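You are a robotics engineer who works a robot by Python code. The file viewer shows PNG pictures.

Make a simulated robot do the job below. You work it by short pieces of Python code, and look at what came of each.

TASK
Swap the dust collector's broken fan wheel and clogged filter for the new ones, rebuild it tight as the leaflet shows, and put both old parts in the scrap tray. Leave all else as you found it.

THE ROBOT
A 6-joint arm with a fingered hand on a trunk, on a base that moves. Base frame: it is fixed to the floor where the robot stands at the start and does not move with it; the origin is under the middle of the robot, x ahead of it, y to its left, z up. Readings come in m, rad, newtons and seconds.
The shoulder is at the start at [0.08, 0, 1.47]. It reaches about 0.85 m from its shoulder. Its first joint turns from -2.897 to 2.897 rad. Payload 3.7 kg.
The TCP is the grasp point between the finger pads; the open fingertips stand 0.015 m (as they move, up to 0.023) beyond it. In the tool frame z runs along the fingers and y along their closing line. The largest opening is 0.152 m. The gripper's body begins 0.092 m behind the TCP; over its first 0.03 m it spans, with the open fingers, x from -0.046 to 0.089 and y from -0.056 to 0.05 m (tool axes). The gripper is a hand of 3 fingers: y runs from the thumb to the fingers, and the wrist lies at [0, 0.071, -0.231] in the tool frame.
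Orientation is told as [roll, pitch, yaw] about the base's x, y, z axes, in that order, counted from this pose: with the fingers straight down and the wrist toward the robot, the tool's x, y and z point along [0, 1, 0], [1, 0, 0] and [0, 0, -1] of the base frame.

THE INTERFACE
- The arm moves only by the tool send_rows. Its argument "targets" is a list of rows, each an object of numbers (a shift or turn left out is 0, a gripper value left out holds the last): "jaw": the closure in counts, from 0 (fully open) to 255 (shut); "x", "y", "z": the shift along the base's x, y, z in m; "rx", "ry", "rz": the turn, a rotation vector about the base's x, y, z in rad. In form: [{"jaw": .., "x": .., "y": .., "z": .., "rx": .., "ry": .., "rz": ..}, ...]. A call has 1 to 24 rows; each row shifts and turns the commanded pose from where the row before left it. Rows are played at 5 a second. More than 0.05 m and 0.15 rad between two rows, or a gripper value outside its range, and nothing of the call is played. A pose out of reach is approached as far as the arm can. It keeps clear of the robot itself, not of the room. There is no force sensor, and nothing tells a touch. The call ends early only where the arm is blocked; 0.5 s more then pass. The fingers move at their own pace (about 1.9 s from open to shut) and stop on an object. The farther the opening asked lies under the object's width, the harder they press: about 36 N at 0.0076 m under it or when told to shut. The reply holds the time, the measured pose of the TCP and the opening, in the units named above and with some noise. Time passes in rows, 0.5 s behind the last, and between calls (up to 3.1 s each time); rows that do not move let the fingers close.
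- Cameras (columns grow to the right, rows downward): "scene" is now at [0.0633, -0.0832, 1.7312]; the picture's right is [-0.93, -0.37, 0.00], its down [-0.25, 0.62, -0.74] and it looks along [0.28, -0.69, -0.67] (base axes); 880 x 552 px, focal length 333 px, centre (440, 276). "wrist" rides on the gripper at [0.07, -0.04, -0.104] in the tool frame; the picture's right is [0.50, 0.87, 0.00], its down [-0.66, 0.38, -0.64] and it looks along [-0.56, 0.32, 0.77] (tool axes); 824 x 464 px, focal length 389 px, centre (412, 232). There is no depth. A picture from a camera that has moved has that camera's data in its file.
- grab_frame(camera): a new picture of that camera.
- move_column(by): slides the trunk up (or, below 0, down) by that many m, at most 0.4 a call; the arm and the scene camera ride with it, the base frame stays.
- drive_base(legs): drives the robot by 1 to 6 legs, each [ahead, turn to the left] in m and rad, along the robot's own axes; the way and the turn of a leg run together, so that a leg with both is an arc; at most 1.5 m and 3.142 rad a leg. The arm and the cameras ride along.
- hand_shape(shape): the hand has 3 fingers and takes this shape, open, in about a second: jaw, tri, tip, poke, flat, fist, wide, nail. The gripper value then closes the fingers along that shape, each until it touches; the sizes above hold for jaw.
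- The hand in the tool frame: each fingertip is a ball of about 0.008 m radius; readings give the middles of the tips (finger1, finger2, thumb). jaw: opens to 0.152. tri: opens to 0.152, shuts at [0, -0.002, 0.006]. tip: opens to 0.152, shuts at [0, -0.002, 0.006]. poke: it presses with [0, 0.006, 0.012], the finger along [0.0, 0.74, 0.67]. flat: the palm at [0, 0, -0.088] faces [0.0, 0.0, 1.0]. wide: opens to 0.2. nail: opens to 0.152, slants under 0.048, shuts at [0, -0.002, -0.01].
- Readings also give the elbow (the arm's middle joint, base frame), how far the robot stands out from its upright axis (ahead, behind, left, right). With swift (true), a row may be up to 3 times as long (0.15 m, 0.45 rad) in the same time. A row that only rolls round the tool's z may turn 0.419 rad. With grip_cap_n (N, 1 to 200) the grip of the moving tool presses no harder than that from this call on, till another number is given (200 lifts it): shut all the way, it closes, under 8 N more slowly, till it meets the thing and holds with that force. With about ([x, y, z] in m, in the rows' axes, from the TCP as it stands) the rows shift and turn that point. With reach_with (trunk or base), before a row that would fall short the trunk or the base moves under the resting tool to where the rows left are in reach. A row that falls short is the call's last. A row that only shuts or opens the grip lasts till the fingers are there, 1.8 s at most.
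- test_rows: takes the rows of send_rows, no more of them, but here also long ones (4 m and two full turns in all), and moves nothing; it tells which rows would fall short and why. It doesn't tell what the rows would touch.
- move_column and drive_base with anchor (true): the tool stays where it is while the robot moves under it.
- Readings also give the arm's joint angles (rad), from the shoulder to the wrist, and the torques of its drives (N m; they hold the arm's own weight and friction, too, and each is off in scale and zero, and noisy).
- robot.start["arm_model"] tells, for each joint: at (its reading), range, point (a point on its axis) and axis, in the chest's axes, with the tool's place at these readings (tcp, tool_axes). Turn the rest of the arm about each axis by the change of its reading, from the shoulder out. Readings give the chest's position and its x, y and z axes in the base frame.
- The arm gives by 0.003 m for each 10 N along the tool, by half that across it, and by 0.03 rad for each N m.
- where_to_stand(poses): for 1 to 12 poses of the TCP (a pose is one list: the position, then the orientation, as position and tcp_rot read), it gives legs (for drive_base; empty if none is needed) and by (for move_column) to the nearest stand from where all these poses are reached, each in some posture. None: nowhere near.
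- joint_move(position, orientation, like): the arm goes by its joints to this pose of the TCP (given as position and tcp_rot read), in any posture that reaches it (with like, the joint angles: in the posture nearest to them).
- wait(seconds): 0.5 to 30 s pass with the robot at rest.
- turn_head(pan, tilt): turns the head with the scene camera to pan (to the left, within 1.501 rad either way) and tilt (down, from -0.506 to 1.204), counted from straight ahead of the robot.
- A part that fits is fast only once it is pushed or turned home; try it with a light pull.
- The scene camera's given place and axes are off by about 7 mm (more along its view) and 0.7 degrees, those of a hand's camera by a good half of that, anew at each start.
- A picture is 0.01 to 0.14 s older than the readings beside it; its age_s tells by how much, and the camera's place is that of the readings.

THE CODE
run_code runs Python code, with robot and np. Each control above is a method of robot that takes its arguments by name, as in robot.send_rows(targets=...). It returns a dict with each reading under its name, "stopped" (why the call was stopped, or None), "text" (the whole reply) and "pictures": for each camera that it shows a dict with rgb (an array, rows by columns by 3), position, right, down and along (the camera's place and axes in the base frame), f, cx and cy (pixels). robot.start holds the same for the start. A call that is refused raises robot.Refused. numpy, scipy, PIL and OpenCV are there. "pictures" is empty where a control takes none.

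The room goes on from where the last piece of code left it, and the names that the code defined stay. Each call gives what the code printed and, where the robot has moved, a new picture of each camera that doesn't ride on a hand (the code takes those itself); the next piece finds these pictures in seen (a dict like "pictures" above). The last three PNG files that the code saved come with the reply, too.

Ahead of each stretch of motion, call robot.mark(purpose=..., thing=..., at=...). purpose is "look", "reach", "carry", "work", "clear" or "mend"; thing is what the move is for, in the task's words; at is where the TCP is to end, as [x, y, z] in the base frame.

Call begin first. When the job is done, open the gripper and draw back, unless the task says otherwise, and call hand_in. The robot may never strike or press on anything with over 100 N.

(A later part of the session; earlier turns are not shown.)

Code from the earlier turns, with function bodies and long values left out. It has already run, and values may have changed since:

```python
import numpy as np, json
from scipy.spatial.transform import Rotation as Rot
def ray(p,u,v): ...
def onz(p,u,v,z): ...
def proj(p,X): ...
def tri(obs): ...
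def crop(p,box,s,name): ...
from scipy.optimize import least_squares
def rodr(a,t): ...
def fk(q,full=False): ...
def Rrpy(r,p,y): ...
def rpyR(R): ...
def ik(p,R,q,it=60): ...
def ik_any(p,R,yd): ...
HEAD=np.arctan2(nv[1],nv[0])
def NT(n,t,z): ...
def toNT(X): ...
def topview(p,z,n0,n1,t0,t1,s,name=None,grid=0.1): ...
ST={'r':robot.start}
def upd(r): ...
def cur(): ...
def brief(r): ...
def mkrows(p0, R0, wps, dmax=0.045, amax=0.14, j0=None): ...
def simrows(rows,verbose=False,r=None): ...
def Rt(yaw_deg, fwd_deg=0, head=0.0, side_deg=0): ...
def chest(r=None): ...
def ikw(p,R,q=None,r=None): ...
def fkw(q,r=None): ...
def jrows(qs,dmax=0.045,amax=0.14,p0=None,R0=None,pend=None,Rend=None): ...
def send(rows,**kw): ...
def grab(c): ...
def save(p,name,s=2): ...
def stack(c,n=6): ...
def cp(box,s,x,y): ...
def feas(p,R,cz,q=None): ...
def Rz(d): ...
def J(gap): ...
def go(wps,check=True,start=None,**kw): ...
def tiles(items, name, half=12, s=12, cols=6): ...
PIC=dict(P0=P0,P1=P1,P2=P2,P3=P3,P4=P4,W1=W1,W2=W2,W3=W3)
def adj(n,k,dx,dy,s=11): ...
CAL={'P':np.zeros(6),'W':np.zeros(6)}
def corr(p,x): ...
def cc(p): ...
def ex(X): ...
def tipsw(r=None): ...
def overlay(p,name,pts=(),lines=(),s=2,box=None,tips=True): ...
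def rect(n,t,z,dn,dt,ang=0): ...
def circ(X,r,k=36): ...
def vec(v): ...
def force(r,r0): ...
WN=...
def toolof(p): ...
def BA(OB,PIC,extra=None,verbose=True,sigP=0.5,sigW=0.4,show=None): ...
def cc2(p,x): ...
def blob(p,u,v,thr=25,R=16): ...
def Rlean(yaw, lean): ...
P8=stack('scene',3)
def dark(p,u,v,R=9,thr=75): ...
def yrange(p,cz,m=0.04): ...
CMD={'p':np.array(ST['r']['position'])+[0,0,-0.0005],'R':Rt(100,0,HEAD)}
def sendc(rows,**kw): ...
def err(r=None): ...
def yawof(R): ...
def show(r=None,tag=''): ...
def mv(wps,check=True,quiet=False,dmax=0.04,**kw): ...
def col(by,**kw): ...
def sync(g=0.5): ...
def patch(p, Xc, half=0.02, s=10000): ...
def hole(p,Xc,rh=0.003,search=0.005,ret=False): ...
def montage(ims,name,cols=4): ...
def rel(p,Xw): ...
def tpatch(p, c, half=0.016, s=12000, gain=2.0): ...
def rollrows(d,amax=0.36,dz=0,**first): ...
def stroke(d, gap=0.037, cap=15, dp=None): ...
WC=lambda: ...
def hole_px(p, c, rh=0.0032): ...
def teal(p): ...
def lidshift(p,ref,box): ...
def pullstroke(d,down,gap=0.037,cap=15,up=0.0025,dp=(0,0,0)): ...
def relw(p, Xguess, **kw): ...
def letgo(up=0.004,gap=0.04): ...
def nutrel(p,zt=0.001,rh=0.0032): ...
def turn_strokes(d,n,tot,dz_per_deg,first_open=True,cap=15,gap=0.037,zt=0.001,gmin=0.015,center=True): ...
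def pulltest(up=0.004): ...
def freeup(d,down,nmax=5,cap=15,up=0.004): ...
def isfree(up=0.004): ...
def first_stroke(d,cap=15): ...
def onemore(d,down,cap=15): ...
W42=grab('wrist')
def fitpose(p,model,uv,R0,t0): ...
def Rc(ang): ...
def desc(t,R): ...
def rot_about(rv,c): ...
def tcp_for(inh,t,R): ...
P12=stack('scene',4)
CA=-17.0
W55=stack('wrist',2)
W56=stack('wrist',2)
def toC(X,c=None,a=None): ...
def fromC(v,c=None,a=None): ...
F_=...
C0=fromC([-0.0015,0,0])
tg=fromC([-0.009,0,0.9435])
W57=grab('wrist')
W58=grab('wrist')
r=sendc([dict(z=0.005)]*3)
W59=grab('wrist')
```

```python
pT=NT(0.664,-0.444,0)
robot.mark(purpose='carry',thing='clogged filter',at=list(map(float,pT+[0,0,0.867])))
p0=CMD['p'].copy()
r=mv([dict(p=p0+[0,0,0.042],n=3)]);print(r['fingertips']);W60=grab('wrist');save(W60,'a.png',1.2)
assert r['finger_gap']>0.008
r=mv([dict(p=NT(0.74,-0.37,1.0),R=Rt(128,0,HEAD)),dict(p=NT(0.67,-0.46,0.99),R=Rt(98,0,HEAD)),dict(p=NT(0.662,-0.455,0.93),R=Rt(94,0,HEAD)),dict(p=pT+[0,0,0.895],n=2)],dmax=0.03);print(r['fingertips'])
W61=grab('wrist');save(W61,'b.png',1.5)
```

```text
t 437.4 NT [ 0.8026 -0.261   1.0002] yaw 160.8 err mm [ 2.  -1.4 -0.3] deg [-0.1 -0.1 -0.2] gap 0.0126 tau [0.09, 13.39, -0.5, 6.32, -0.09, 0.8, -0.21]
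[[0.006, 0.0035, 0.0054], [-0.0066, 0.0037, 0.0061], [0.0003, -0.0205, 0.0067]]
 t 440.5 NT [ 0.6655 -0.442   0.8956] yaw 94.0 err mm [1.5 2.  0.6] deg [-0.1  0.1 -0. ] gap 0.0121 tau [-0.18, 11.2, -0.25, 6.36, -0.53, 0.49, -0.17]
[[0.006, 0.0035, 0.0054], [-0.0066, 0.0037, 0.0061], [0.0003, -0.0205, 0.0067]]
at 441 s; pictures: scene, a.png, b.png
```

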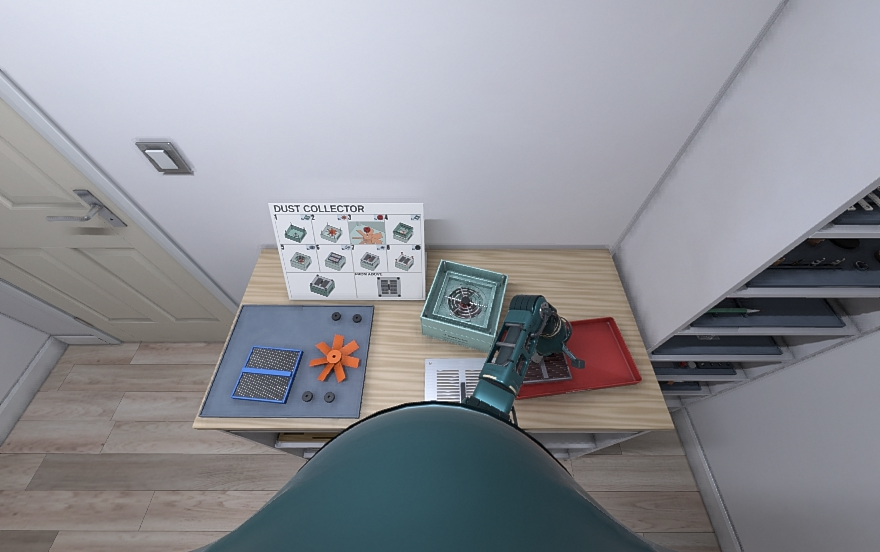

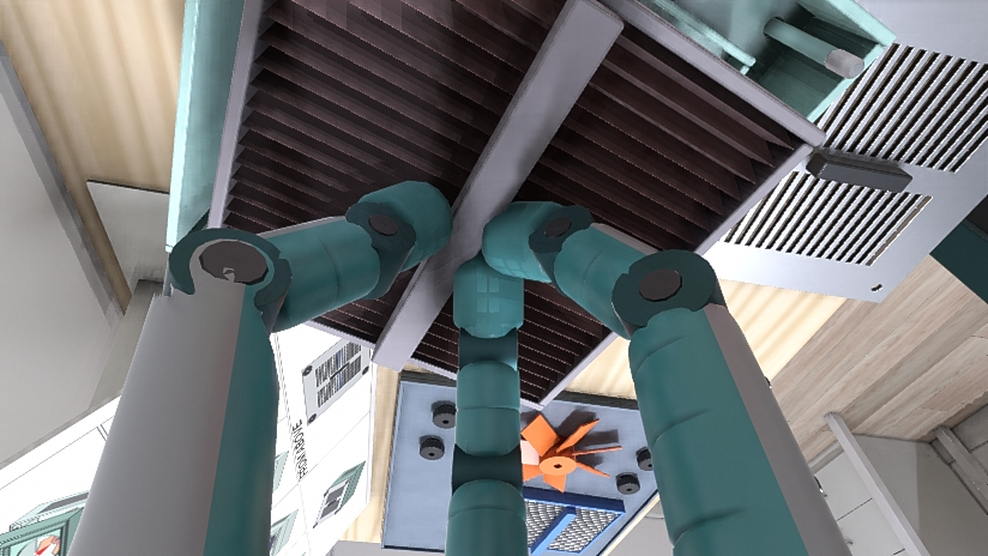

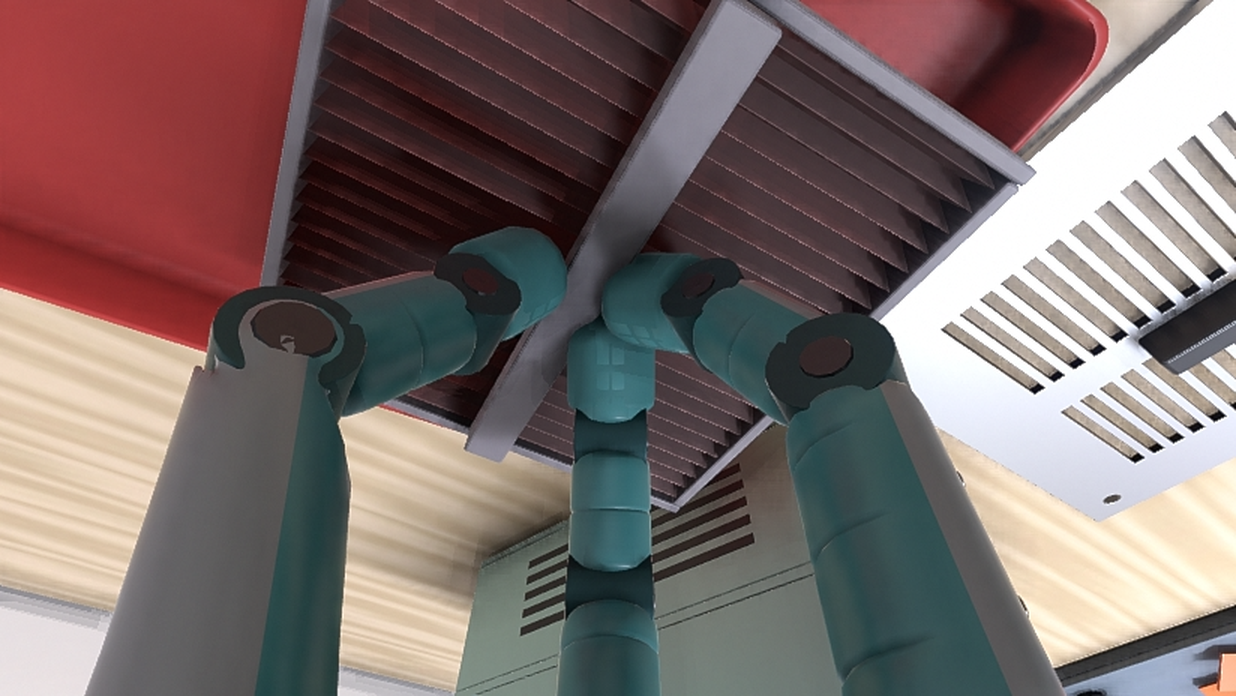

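```python
pT=NT(0.664,-0.449,0)
r=mv([dict(p=pT+[0,0,0.866],n=5)])
robot.mark(purpose='clear',thing='clogged filter',at=list(map(float,pT+[0,0,0.92])))
r=sendc([dict(z=0.001),dict(jaw=J(0.045))],grip_cap_n=15);show(r)
r=mv([dict(p=pT+[0,0,0.92],n=3)]);W62=grab('wrist');save(W62,'a.png',1.5)
P13=stack('scene',6);crop(P13,(410,245,520,360),10,'b.png')
```

```text
t 442.0 NT [ 0.6649 -0.4501  0.8684] yaw 94.0 err mm [ 0.9 -1.1  2.4] deg [-0.1  0.  -0. ] gap 0.0121 tau [0.0, 11.21, -0.21, 6.01, -0.49, 0.31, -0.23]
 t 443.6 NT [ 0.6655 -0.4505  0.8683] yaw 94.0 err mm [ 1.5 -1.5  1.3] deg [-0.1  0.  -0. ] gap 0.0448 tau [-0.06, 11.16, -0.42, 5.66, -0.45, 0.44, -0.18]
 t 444.6 NT [ 0.6646 -0.4494  0.9224] yaw 94.0 err mm [ 0.6 -0.4  2.4] deg [-0.2  0.  -0. ] gap 0.0445 tau [-0.14, 11.15, -0.2, 5.49, -0.43, 0.45, -0.18]
at 445 s; pictures: scene, a.png, b.png
```

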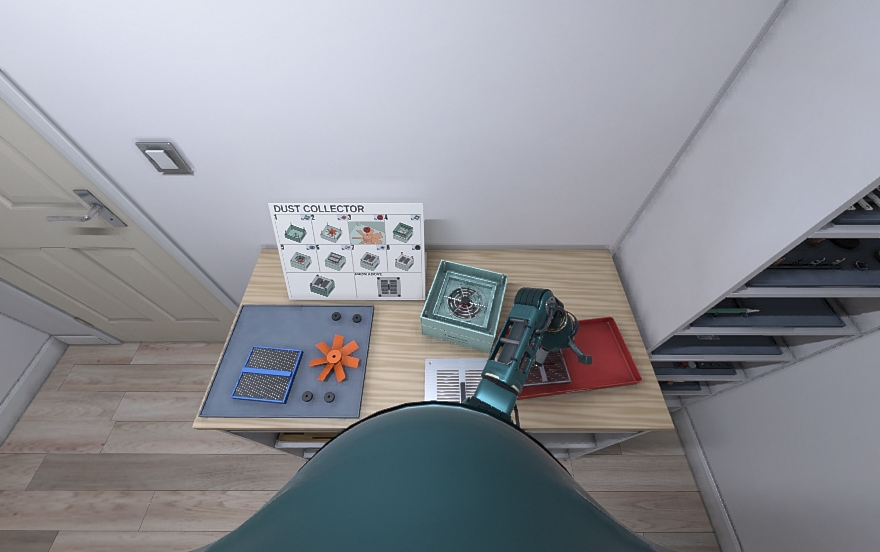

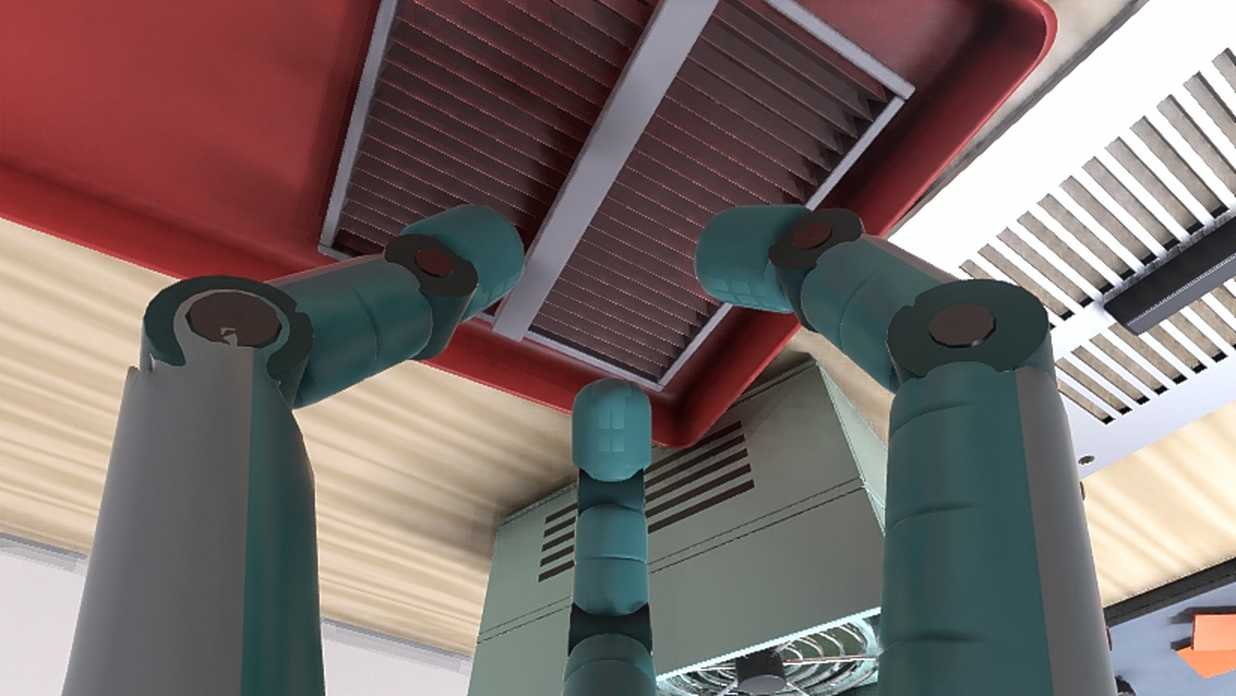

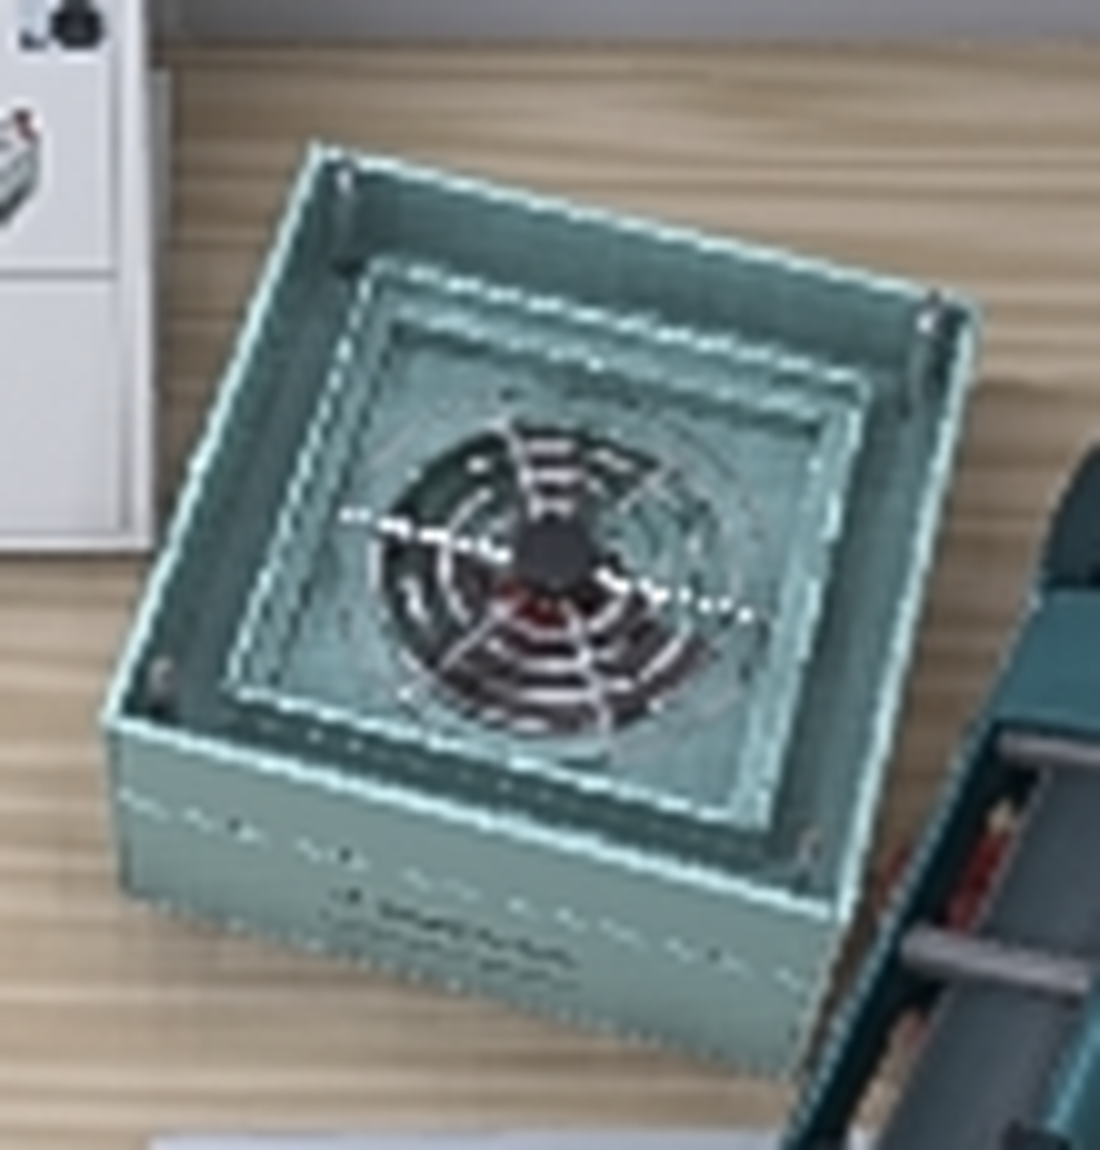

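```python
w=corr(WN,CAL['W'])
def onplane(u,v,nrm,off):
    d=ray(w,u,v);o=w['position'];return o+d*(off-o@nrm)/(d@nrm)
# thumb plane x=off ; finger1 plane normal (0.5,-0.866)
n1=np.array([0.5,-0.866,0]);r1=np.array([0.866,0.5,0])
for name,th,f1 in (('r84',[(224,205),(152,415)],[(1388,210),(1458,425)]),('r58',[(410,288),(128,415)],[(1266,252),(1452,425)]),('r32',[(568,349),(294,422)],[(1092,312),(1291,432)]),('r109',[None,(-15,440)],[(1680,170),(1668,447)])):
    for off in (0.008,):
        a=[onplane(q[0]/2,q[1]/2,np.array([1.,0,0]),off) if q else None for q in th];b_=[onplane(q[0]/2,q[1]/2,n1,off) for q in f1]
        print(name,'thumb (r,z)',[(round(-q[1],4),round(q[2],4)) for q in a if q is not None],'f1',[(round(q@r1,4),round(q[2],4)) for q in b_])
crop(P8,(400,190,470,260),12,'a.png')
```

```text
r84 thumb (r,z) [(np.float64(0.0809), np.float64(-0.0173)), (np.float64(0.0694), np.float64(-0.0494))] f1 [(np.float64(0.0798), np.float64(-0.0183)), (np.float64(0.0689), np.float64(-0.0508))]
r58 thumb (r,z) [(np.float64(0.0605), np.float64(-0.0176)), (np.float64(0.0707), np.float64(-0.0502))] f1 [(np.float64(0.0678), np.float64(-0.016)), (np.float64(0.0686), np.float64(-0.0506))]
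r32 thumb (r,z) [(np.float64(0.0412), np.float64(-0.016)), (np.float64(0.0605), np.float64(-0.0445))] f1 [(np.float64(0.0475), np.float64(-0.0122)), (np.float64(0.0582), np.float64(-0.0448))]
r109 thumb (r,z) [(np.float64(0.0761), np.float64(-0.057))] f1 [(np.float64(0.0978), np.float64(-0.0312)), (np.float64(0.0778), np.float64(-0.0592))]
at 445 s; pictures: a.png
```

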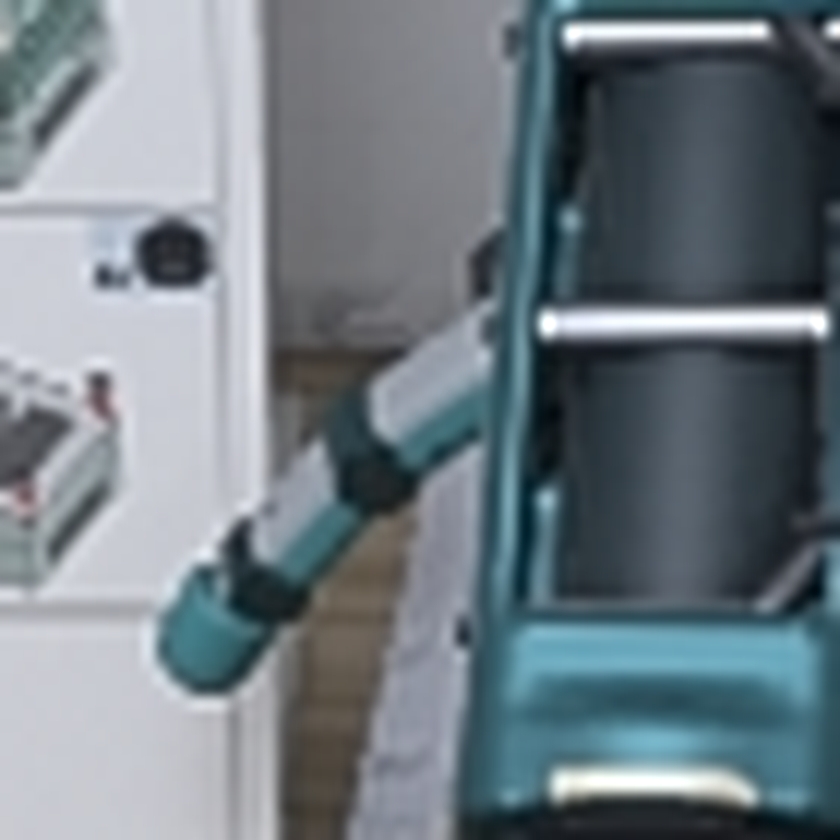

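```python
CMD['p']=CMD['p']+NT(0.001,-0.0005,0.0015)
tg=fromC([-0.0127,0,0.99])
robot.mark(purpose='reach',thing='middle frame with guard',at=list(map(float,fromC([-0.0127,0,0.922]))))
r=mv([dict(p=NT(0.68,-0.43,0.98),R=Rt(108,0,HEAD),jaw=0),dict(p=NT(0.75,-0.33,1.01),R=Rt(135,0,HEAD)),dict(p=tg+[0,0,0.015],R=Rt(160.5,0,HEAD))],dmax=0.04)
r=upd(robot.hand_shape(shape='wide'))
JW=lambda gap: float(np.clip(255*(1-gap/0.2),0,255))
r=mv([dict(p=tg+[0,0,-0.015],n=3,jaw=JW(0.183)),dict(n=2)]);print(r['fingertips'],r['joint angles'])
W63=stack('wrist',2)
def sq(h,z,c=None,a=None): return [fromC([i*h,j*h,z],c,a) for i,j in((1,1),(1,-1),(-1,-1),(-1,1),(1,1))]
overlay(W63,'a.png',pts=[fromC([i*.086,j*.086,0.956]) for i in(1,-1) for j in(1,-1)],lines=[sq(0.0745,0.929),sq(0.1,0.943)])
```

```text
t 447.0 NT [ 0.7982 -0.2563  1.0046] yaw 160.8 err mm [ 1.   2.1 -0.4] deg [-0.2 -0.2  0.3] gap 0.1509 tau [-0.54, 13.1, -0.29, 5.71, -0.06, 0.91, -0.12]
 t 449.4 NT [ 0.7973 -0.2573  0.9716] yaw 160.5 err mm [ 0.2  1.1 -3.4] deg [ 0.1 -0.3 -0. ] gap 0.1831 tau [0.05, 11.8, -0.34, 6.35, -0.13, 0.78, -0.18]
[[0.0852, 0.0487, -0.0028], [-0.0845, 0.049, -0.0024], [0.0003, -0.1002, -0.0039]] [0.106, 0.389, 0.0, 1.433, -0.166, -1.138, -2.889]
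at 449 s; pictures: scene, a.png
```

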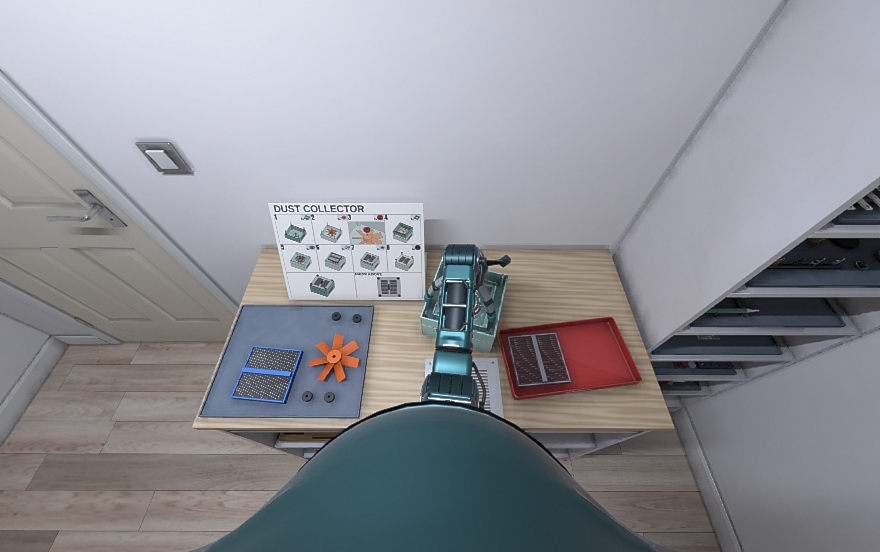

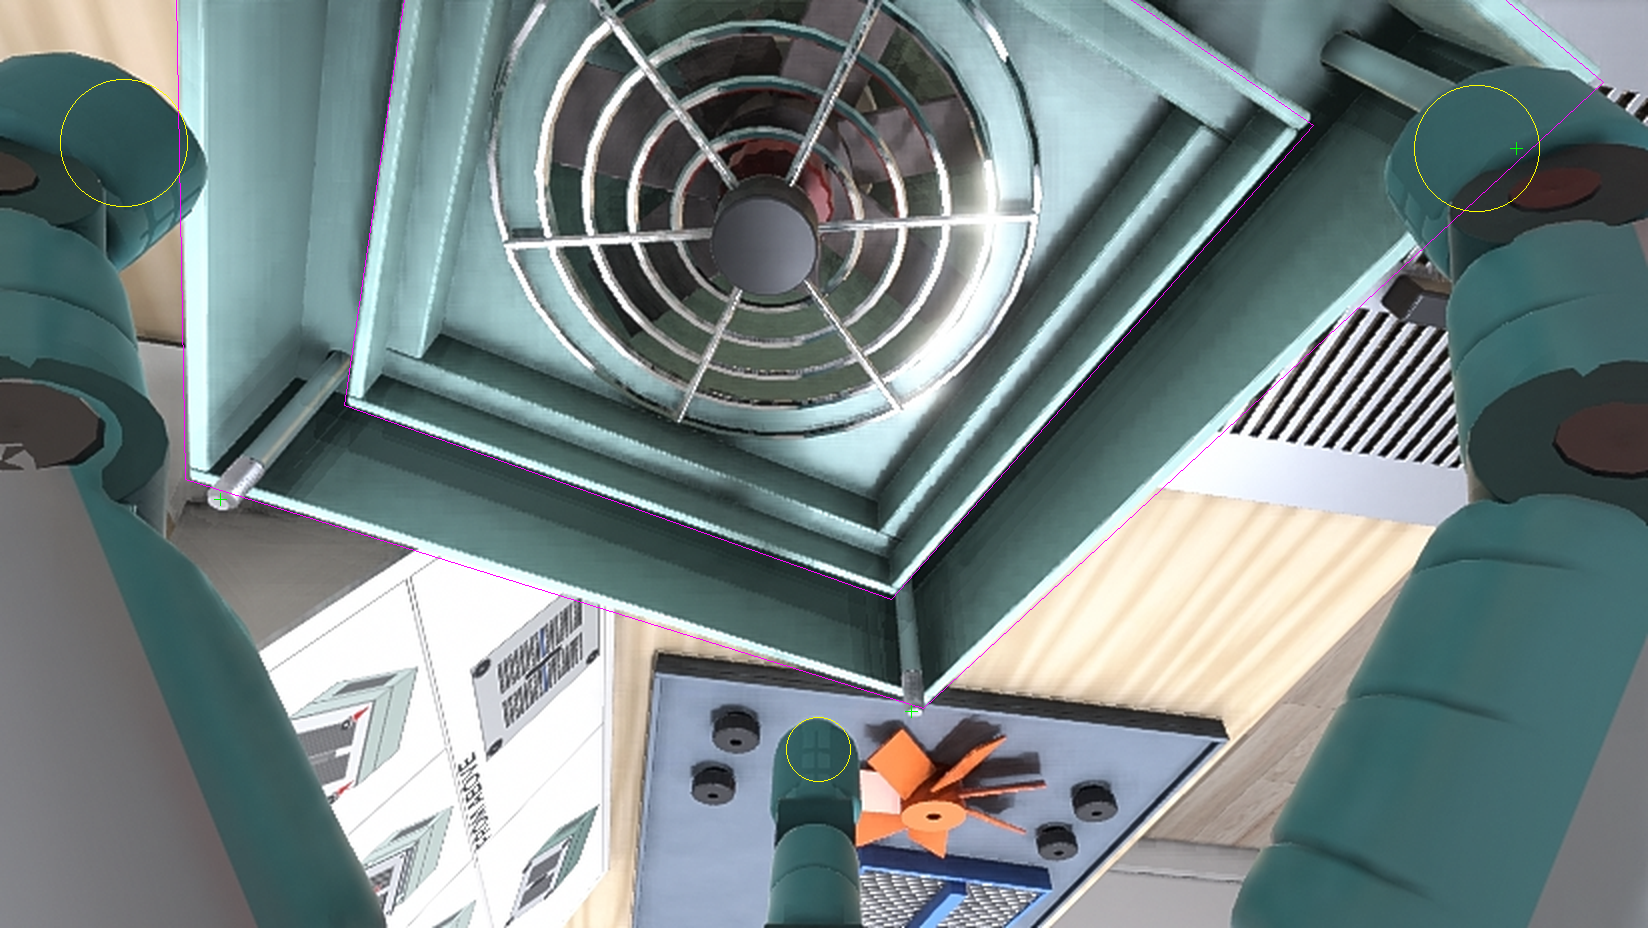

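```python
TW=np.array([[0.0852,0.049,-0.003],[-0.0848,0.049,-0.003],[0.0,-0.0995,-0.0035]])
Rf=Rt(161.5,0,HEAD);off=np.array([toC(C0+Rf@a) for a in TW]);print(off)
dc=np.array([0.0862-off[2,0],-(off[0,1]+off[1,1])/2,0]);print(dc,off+dc)
tg=fromC(dc+[0,0,0.9195]);print(feas(tg,Rf,1.473))
r=mv([dict(p=tg+[0,0,0.032],R=Rf,n=2),dict(n=1)]);print([toC(a) for a in tipsw()])
W64=grab('wrist');overlay(W64,'a.png',pts=[fromC([i*.086,j*.086,0.956]) for i in(1,-1) for j in(1,-1)],lines=[sq(0.0745,0.929),sq(0.1,0.943)],s=1.5)
print(toC(toolof(W64)[0]),toC(CMD['p']))
```

```text
[[-0.0512 -0.0839  0.003 ]
 [-0.0468  0.0861  0.003 ]
 [ 0.0995 -0.0026  0.0035]]
[-0.0133 -0.0011  0.    ] [[-0.0645 -0.085   0.003 ]
 [-0.06    0.085   0.003 ]
 [ 0.0862 -0.0037  0.0035]]
(np.float64(0.12), array([ 0.1145,  0.3868,  0.    ,  1.241 , -0.1665, -0.9472, -2.8812]))
 t 450.2 NT [ 0.7944 -0.2594  0.9504] yaw 161.3 err mm [-1.8 -0.1 -1.1] deg [-0.  -0.2 -0.2] gap 0.1832 tau [0.22, 11.55, -0.18, 6.48, -0.09, 0.84, -0.15]
[array([-0.0668, -0.0858,  0.9539]), array([-0.0625,  0.0865,  0.9549]), array([ 0.0852, -0.0049,  0.9546])]
[-0.014  -0.0001  0.951 ] [-0.0133 -0.0011  0.9515]
at 450 s; pictures: scene, a.png
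```

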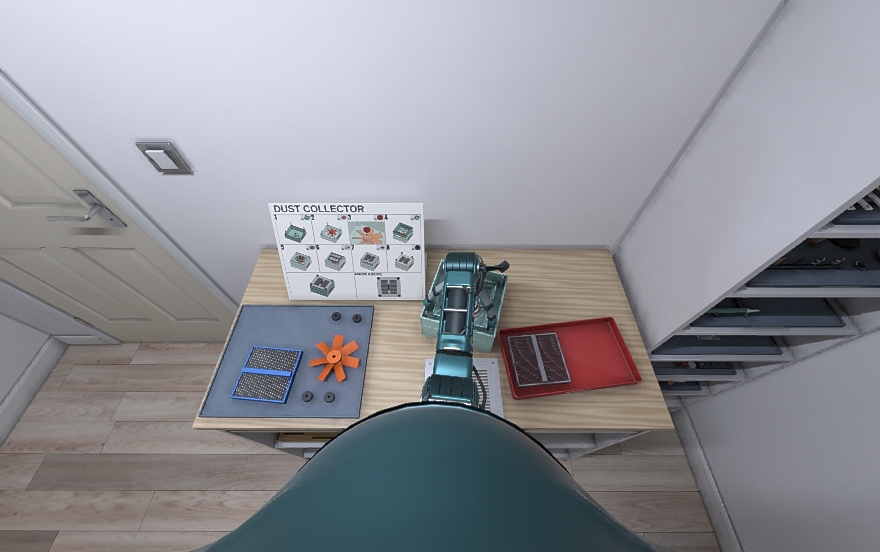

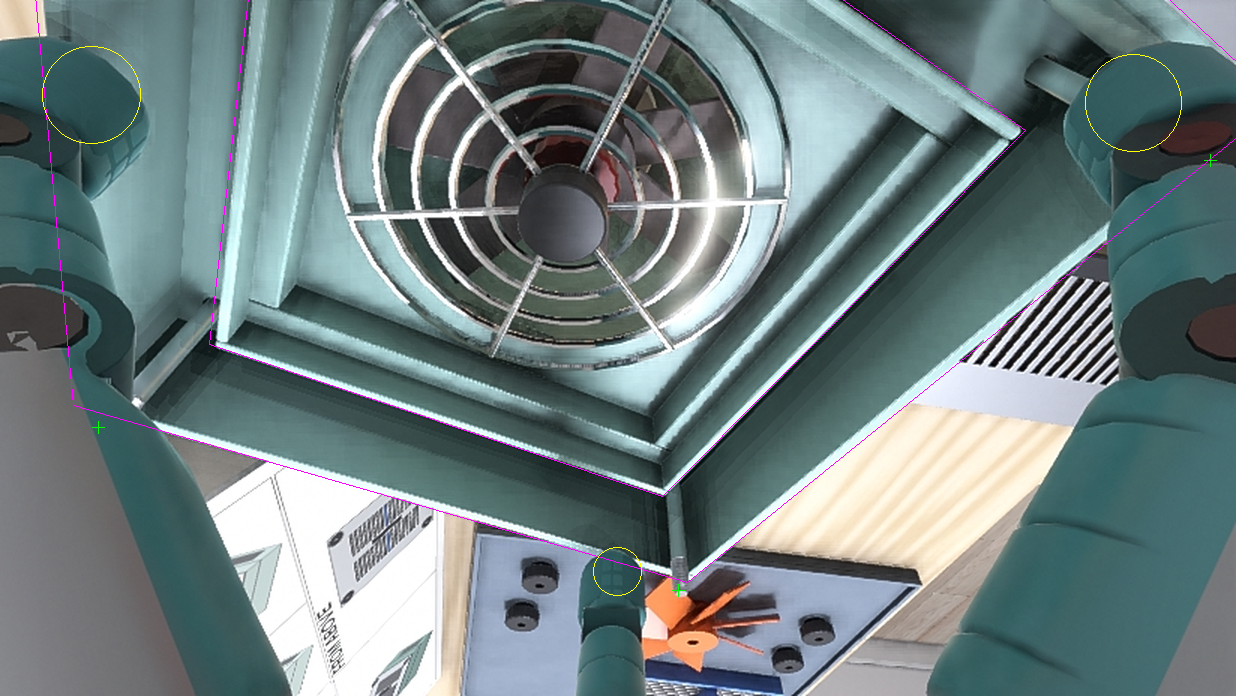

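```python
r0=ST['r']
r=mv([dict(p=tg+[0,0,0.012],n=3),dict(p=tg,n=3)]);print([toC(a) for a in tipsw()],force(r,r0),r['fingertips'])
W65=grab('wrist');overlay(W65,'a.png',lines=[sq(0.0745,0.929),sq(0.1,0.943)],s=1.5)
```

```text
t 451.9 NT [ 0.7986 -0.2624  0.9306] yaw 162.0 err mm [ 2.3 -3.1 11.1] deg [ 4.1 -0.3  0.5] gap 0.185 tau [-3.4, 2.42, -0.28, -1.05, -0.63, 0.28, -0.84]
[array([-0.0607, -0.0882,  0.9279]), array([-0.0616,  0.0889,  0.9458]), array([ 0.0876, -0.005 ,  0.9316])] [  4.1415  -2.6972 -25.2117] [[0.0857, 0.049, -0.0024], [-0.0921, 0.0533, -0.008], [-0.0002, -0.0977, -0.0027]]
at 452 s; pictures: scene, a.png
```

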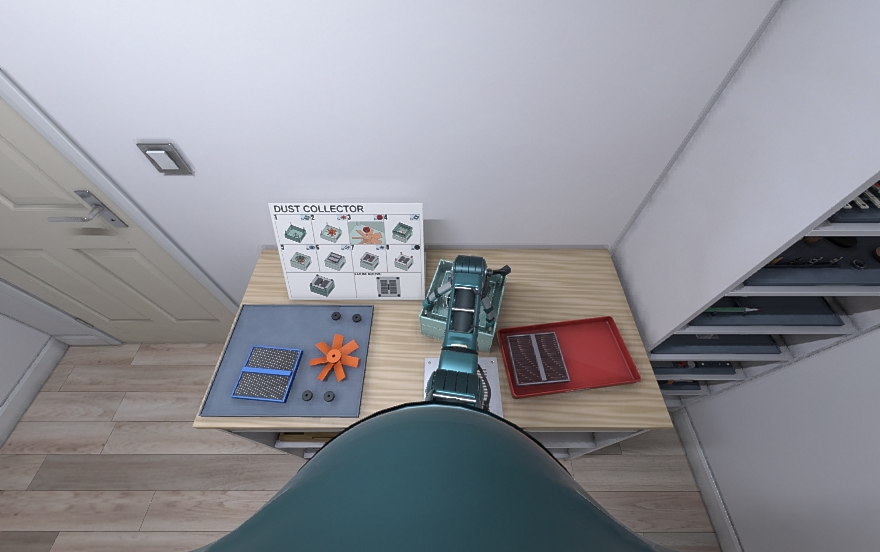

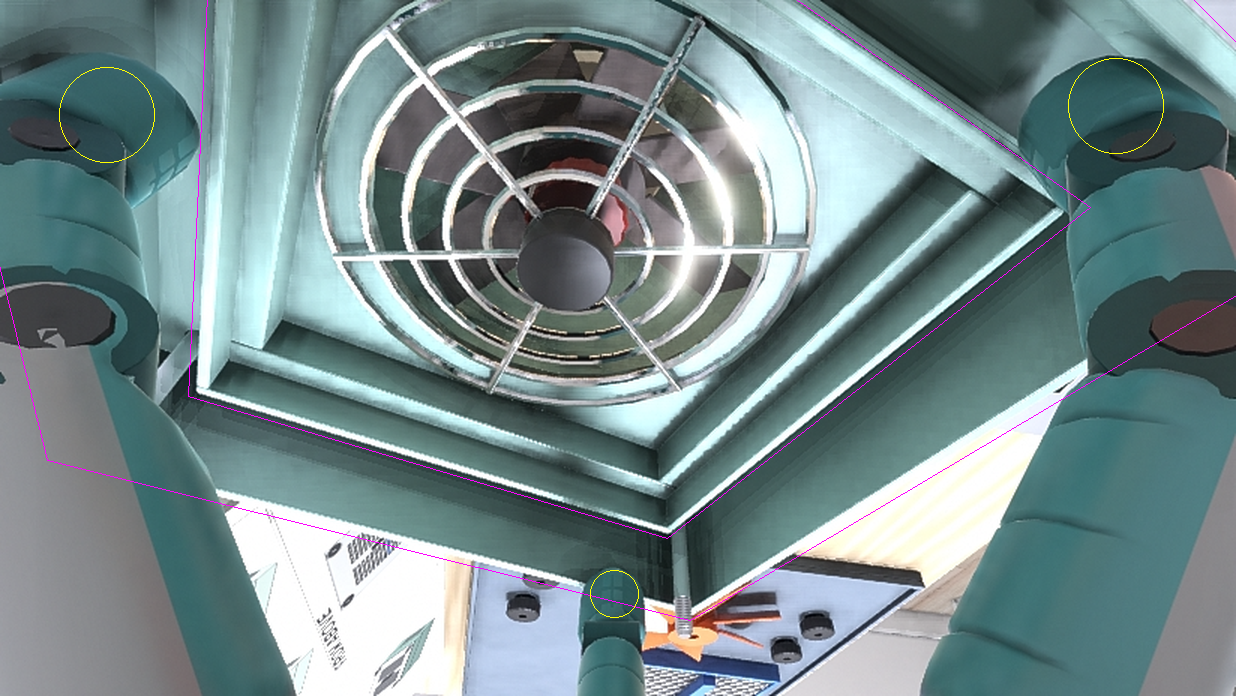

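```python
robot.mark(purpose='mend',thing='middle frame with guard',at=list(map(float,tg)))
r=mv([dict(p=tg+[0,0,0.027],n=3),dict(jaw=JW(0.1795)),dict(n=1)]);print([toC(a) for a in tipsw()],force(r,r0),r['fingertips'])
W66=stack('wrist',2);overlay(W66,'a.png',pts=[fromC([i*.086,j*.086,0.956]) for i in(1,-1) for j in(1,-1)],lines=[sq(0.0745,0.929),sq(0.1,0.943),sq(0.097,0.943)],s=2)
print(toC(toolof(W66)[0]),toC(CMD['p']))
```

```text
t 453.4 NT [ 0.7952 -0.2604  0.9464] yaw 161.6 err mm [-1.1 -1.1 -0.1] deg [-0.1 -0.   0.1] gap 0.18 tau [-0.01, 11.87, -0.37, 6.3, -0.16, 0.78, -0.16]
[array([-0.065 , -0.087 ,  0.9488]), array([-0.0611,  0.0839,  0.9483]), array([ 0.0837, -0.0046,  0.9492])] [-0.2065 -0.1277  0.0308] [[0.0857, 0.049, -0.0024], [-0.0852, 0.0492, -0.002], [-0.0002, -0.0977, -0.0027]]
[-0.0137 -0.0029  0.9449] [-0.0133 -0.0011  0.9465]
at 453 s; pictures: scene, a.png
```

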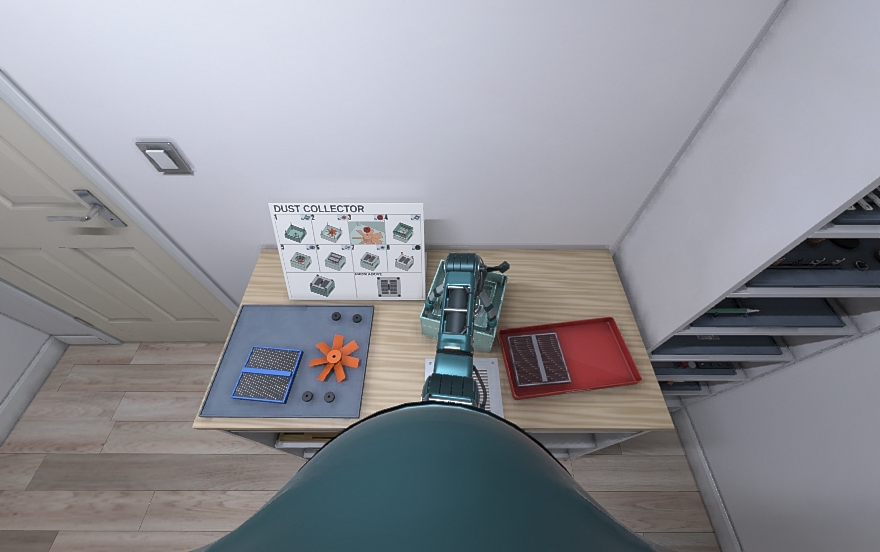

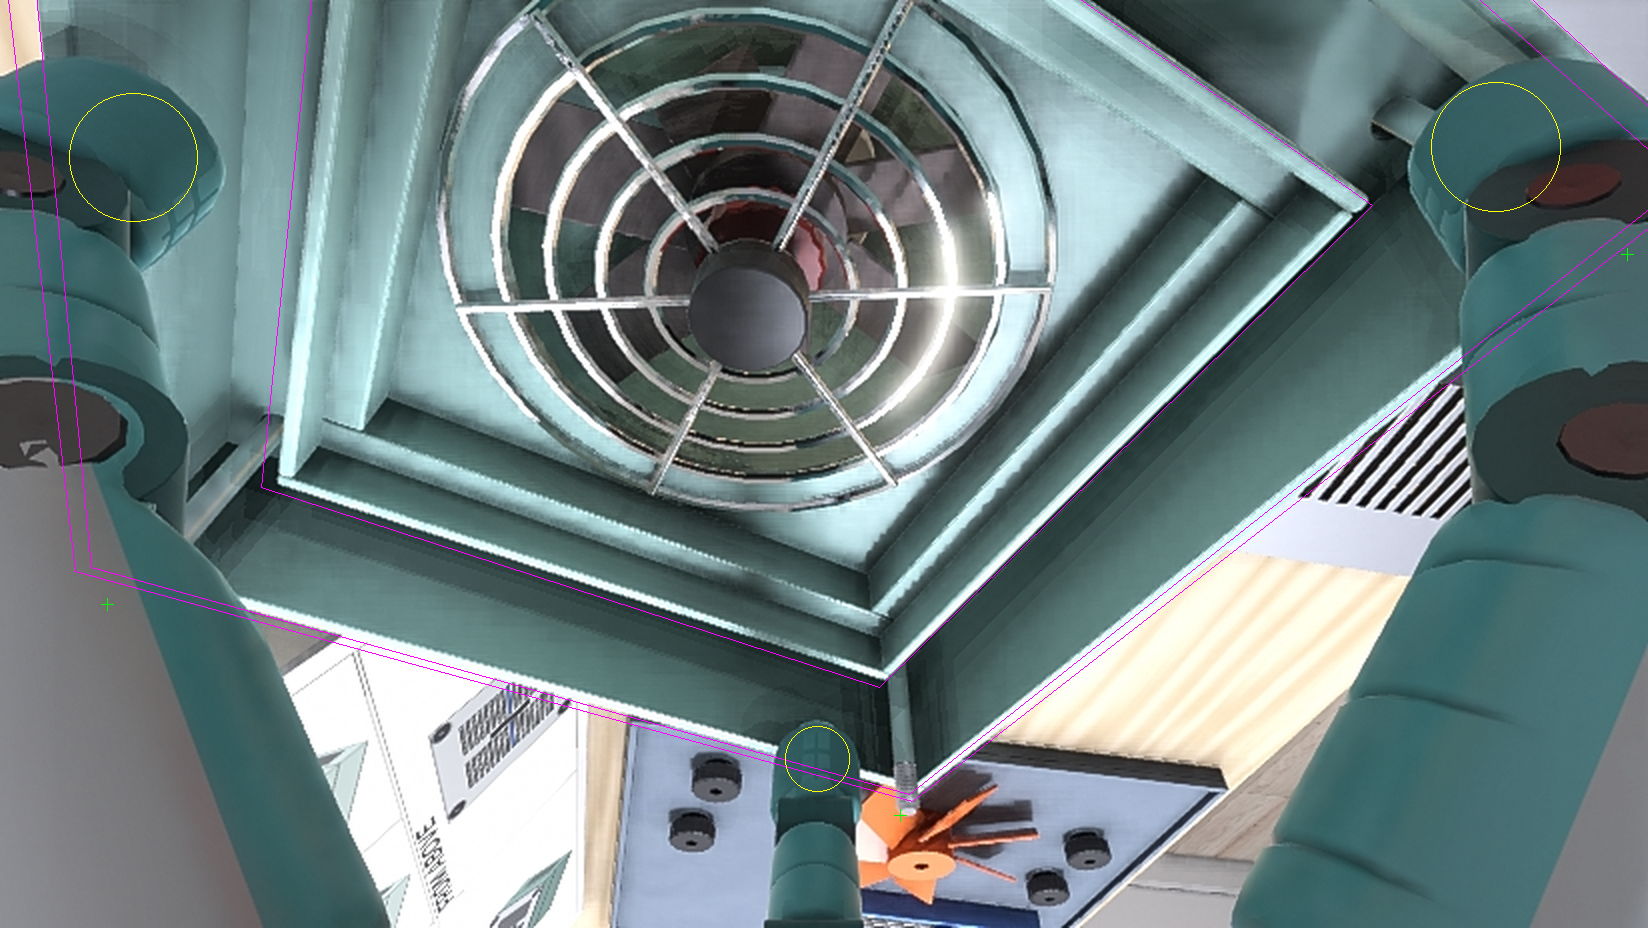

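```python
def fit4(p,model,uv,c0,a0,z0=0,tilt=False):
    w=cc(p)
    def pose(x): return np.array([c0[0],c0[1],z0])+x[:3],Rc(a0+x[3])@(Rot.from_rotvec([x[4],x[5],0]).as_matrix() if tilt else np.eye(3))
    def res(x):
        t,R=pose(x);return np.r_[(proj(w,np.array(model)@R.T+t)-np.array(uv)).ravel(),x[4:]*1e-3]
    s=least_squares(res,np.zeros(6),x_scale=[.001]*3+[1,.01,.01]);t,R=pose(s.x);return t,R,s.fun[:-2].round(1)
S=0.0745;MF={'sBL':[S,S,0.929],'sFL':[-S,S,0.929],'sFR':[-S,-S,0.929],'fFL':[-.1,.1,0.943],'fBL':[.1,.1,0.943],'tFL':[-.086,.086,0.956],'tBL':[.086,.086,0.956],'tFR':[-.086,-.086,0.956],'fFR':[-.1,-.1,0.943]}
FO={'W63':dict(sBL=(346,403),sFL=(893,598),sFR=(1311,121),fFL=(923,708),fBL=(190,481),tFL=(915,712),tBL=(222,499),fFR=(1600,76)),
'W66':dict(sBL=(277,484),sFL=(884,681),sFR=(1369,198),fFL=(916,796),tFL=(909,811)),
'W56':dict(sFL=(921,607),sFR=(1334,141),fFL=(957,712),tFL=(943,721),tFR=(1547,167))}
PIC.update(W63=W63,W66=W66,W56=W56)
its=[(PIC[k],u/2,v/2,n+k) for k in FO for n,(u,v) in FO[k].items()];tiles(its,'a.png',half=10,s=10,cols=7)
for k in FO:
    t,R,rs=fit4(PIC[k],[MF[n] for n in FO[k]],np.array(list(FO[k].values()))/2,C0,CA);tt,Rr=toolof(PIC[k])
    print(k,desc(t,R),rs,'tool in frame',R.T@(tt-t))
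```

```text
W63 pos [ 0.8095 -0.2621 -0.0005] ang -16.7 tilt(front up, left up) -0.0 0.0 [ 0.   1.6 -0.3 -0.3  0.2  0.3  0.9 -0.9 -0.8 -0.5 -1.  -1.3  0.4  0.3  0.4  0.2] tool in frame [-0.0124  0.0002  0.9734]
W66 pos [ 0.8083 -0.2618 -0.0021] ang -16.6 tilt(front up, left up) -0.0 0.0 [-0.8  0.7  0.5  0.1  0.4  0.6  1.3 -0.6 -1.2 -1.4] tool in frame [-0.0127 -0.0029  0.9471]
W56 pos [ 0.8087 -0.2612 -0.0013] ang -16.7 tilt(front up, left up) -0.0 0.0 [ 0.3  0.7  2.6  0.5 -1.5  1.7  0.8 -0.8 -2.  -1.2] tool in frame [-0.0033 -0.0007  0.9736]
at 453 s; pictures: a.png
```

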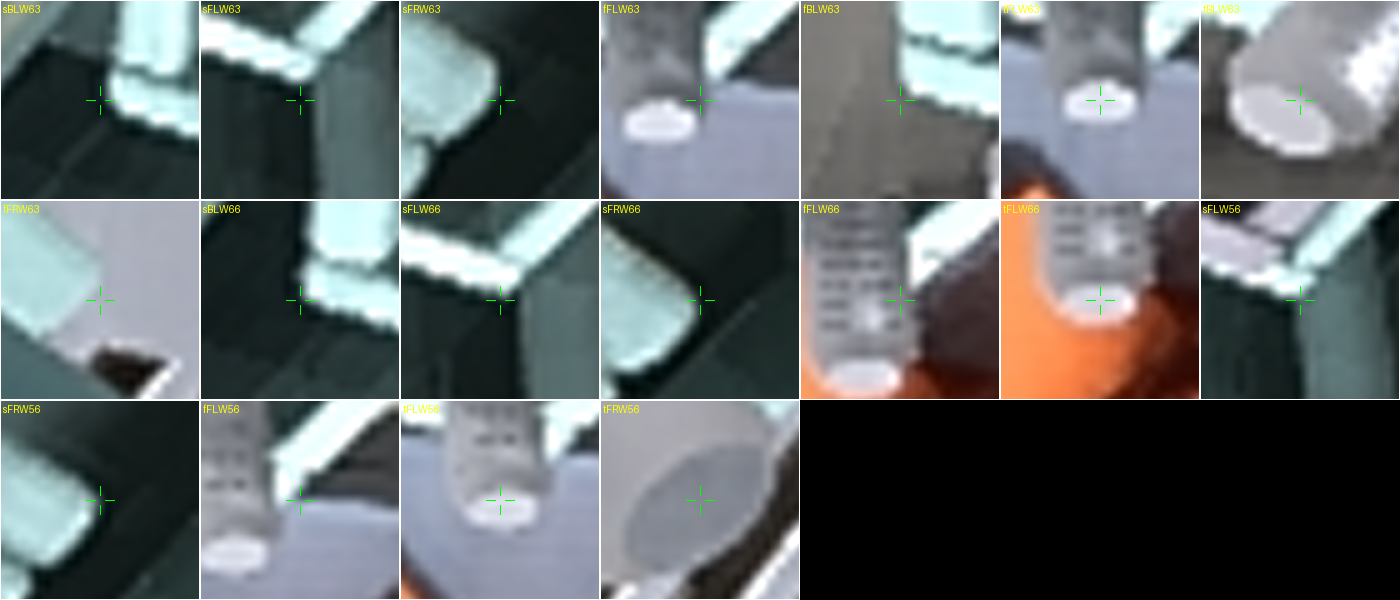

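```python
import inspect
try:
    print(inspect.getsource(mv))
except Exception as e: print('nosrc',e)
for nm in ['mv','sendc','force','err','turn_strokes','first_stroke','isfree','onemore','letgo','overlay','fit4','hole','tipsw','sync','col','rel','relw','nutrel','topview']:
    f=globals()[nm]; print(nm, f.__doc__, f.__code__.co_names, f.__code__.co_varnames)
W=stack('wrist',6)
print(type(W), W.keys() if isinstance(W,dict) else None)
save(W,'w.png',2)
S=stack('scene',4); save(S,'s.png',2)
print(ST['r']['text'])
print(MF)
```

```text
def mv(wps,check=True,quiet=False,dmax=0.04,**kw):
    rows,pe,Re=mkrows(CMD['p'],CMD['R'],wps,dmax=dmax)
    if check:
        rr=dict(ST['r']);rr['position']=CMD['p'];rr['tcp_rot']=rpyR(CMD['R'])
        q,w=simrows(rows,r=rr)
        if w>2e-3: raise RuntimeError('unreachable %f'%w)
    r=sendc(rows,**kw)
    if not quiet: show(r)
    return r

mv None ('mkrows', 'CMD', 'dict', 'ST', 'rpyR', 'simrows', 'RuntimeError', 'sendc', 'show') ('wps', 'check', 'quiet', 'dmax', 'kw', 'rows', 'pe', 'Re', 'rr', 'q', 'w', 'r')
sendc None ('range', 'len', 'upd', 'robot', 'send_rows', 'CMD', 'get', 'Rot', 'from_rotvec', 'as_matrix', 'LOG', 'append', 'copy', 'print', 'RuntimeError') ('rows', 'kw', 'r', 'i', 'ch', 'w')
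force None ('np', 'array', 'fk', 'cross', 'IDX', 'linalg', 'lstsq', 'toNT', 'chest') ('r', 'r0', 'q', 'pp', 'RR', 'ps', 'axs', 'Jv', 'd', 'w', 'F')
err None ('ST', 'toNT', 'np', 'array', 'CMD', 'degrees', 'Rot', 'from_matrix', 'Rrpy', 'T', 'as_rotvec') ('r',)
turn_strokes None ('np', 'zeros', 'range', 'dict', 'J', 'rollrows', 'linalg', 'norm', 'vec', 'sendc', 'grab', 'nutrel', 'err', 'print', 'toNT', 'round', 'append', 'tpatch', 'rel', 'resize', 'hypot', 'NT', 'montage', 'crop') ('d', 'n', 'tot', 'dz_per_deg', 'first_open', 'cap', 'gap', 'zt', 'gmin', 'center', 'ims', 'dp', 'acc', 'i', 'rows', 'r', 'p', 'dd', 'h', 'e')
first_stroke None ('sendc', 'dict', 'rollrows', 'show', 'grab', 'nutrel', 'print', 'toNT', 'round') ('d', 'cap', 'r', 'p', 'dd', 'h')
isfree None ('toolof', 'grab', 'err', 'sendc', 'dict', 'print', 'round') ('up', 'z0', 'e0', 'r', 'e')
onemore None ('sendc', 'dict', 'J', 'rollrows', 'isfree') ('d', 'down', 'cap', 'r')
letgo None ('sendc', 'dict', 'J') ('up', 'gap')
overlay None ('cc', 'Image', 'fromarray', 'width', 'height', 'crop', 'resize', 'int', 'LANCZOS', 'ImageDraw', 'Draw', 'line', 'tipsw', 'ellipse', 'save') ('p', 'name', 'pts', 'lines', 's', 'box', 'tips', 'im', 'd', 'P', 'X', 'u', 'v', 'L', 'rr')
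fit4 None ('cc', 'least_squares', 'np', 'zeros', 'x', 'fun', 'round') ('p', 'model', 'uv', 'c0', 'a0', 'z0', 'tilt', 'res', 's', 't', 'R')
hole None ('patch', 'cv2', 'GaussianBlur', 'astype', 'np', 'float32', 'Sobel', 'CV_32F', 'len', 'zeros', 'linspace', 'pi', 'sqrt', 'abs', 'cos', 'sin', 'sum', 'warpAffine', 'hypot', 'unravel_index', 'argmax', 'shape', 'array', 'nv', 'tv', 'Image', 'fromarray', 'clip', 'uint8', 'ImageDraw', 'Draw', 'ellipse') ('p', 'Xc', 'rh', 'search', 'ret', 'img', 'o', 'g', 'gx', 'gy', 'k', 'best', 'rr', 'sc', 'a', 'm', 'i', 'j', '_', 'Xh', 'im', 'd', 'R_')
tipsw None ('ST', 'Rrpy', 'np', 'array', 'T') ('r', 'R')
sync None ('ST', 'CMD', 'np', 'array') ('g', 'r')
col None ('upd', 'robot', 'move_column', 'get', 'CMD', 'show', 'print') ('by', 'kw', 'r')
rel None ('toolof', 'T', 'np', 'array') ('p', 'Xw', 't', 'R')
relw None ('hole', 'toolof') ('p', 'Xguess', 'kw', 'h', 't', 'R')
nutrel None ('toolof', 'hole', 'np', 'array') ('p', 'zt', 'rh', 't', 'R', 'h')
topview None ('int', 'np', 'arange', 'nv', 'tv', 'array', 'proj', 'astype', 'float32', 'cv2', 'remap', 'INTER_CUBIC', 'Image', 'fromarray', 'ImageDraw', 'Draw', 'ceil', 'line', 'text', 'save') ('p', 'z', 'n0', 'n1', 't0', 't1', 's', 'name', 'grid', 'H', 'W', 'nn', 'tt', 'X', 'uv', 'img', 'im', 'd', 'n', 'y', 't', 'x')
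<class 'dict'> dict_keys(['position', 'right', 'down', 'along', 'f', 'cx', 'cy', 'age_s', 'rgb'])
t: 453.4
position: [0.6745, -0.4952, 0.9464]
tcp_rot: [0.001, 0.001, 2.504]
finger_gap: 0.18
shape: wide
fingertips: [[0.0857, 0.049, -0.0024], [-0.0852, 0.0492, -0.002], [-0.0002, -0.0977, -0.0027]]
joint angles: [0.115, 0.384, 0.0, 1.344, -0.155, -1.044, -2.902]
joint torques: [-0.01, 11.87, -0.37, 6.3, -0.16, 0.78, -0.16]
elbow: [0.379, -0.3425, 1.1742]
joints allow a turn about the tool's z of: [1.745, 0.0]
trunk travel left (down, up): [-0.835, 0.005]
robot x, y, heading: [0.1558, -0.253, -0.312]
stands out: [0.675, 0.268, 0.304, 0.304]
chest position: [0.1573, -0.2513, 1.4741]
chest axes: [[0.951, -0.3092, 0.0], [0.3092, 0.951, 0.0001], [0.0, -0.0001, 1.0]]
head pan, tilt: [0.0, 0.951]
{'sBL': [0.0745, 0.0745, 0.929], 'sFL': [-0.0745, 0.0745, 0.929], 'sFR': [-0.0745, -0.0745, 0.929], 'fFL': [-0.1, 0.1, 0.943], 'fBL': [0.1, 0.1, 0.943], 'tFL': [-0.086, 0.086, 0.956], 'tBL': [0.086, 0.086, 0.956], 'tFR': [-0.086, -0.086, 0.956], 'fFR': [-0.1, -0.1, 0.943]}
at 453 s; pictures: w.png, s.png
```

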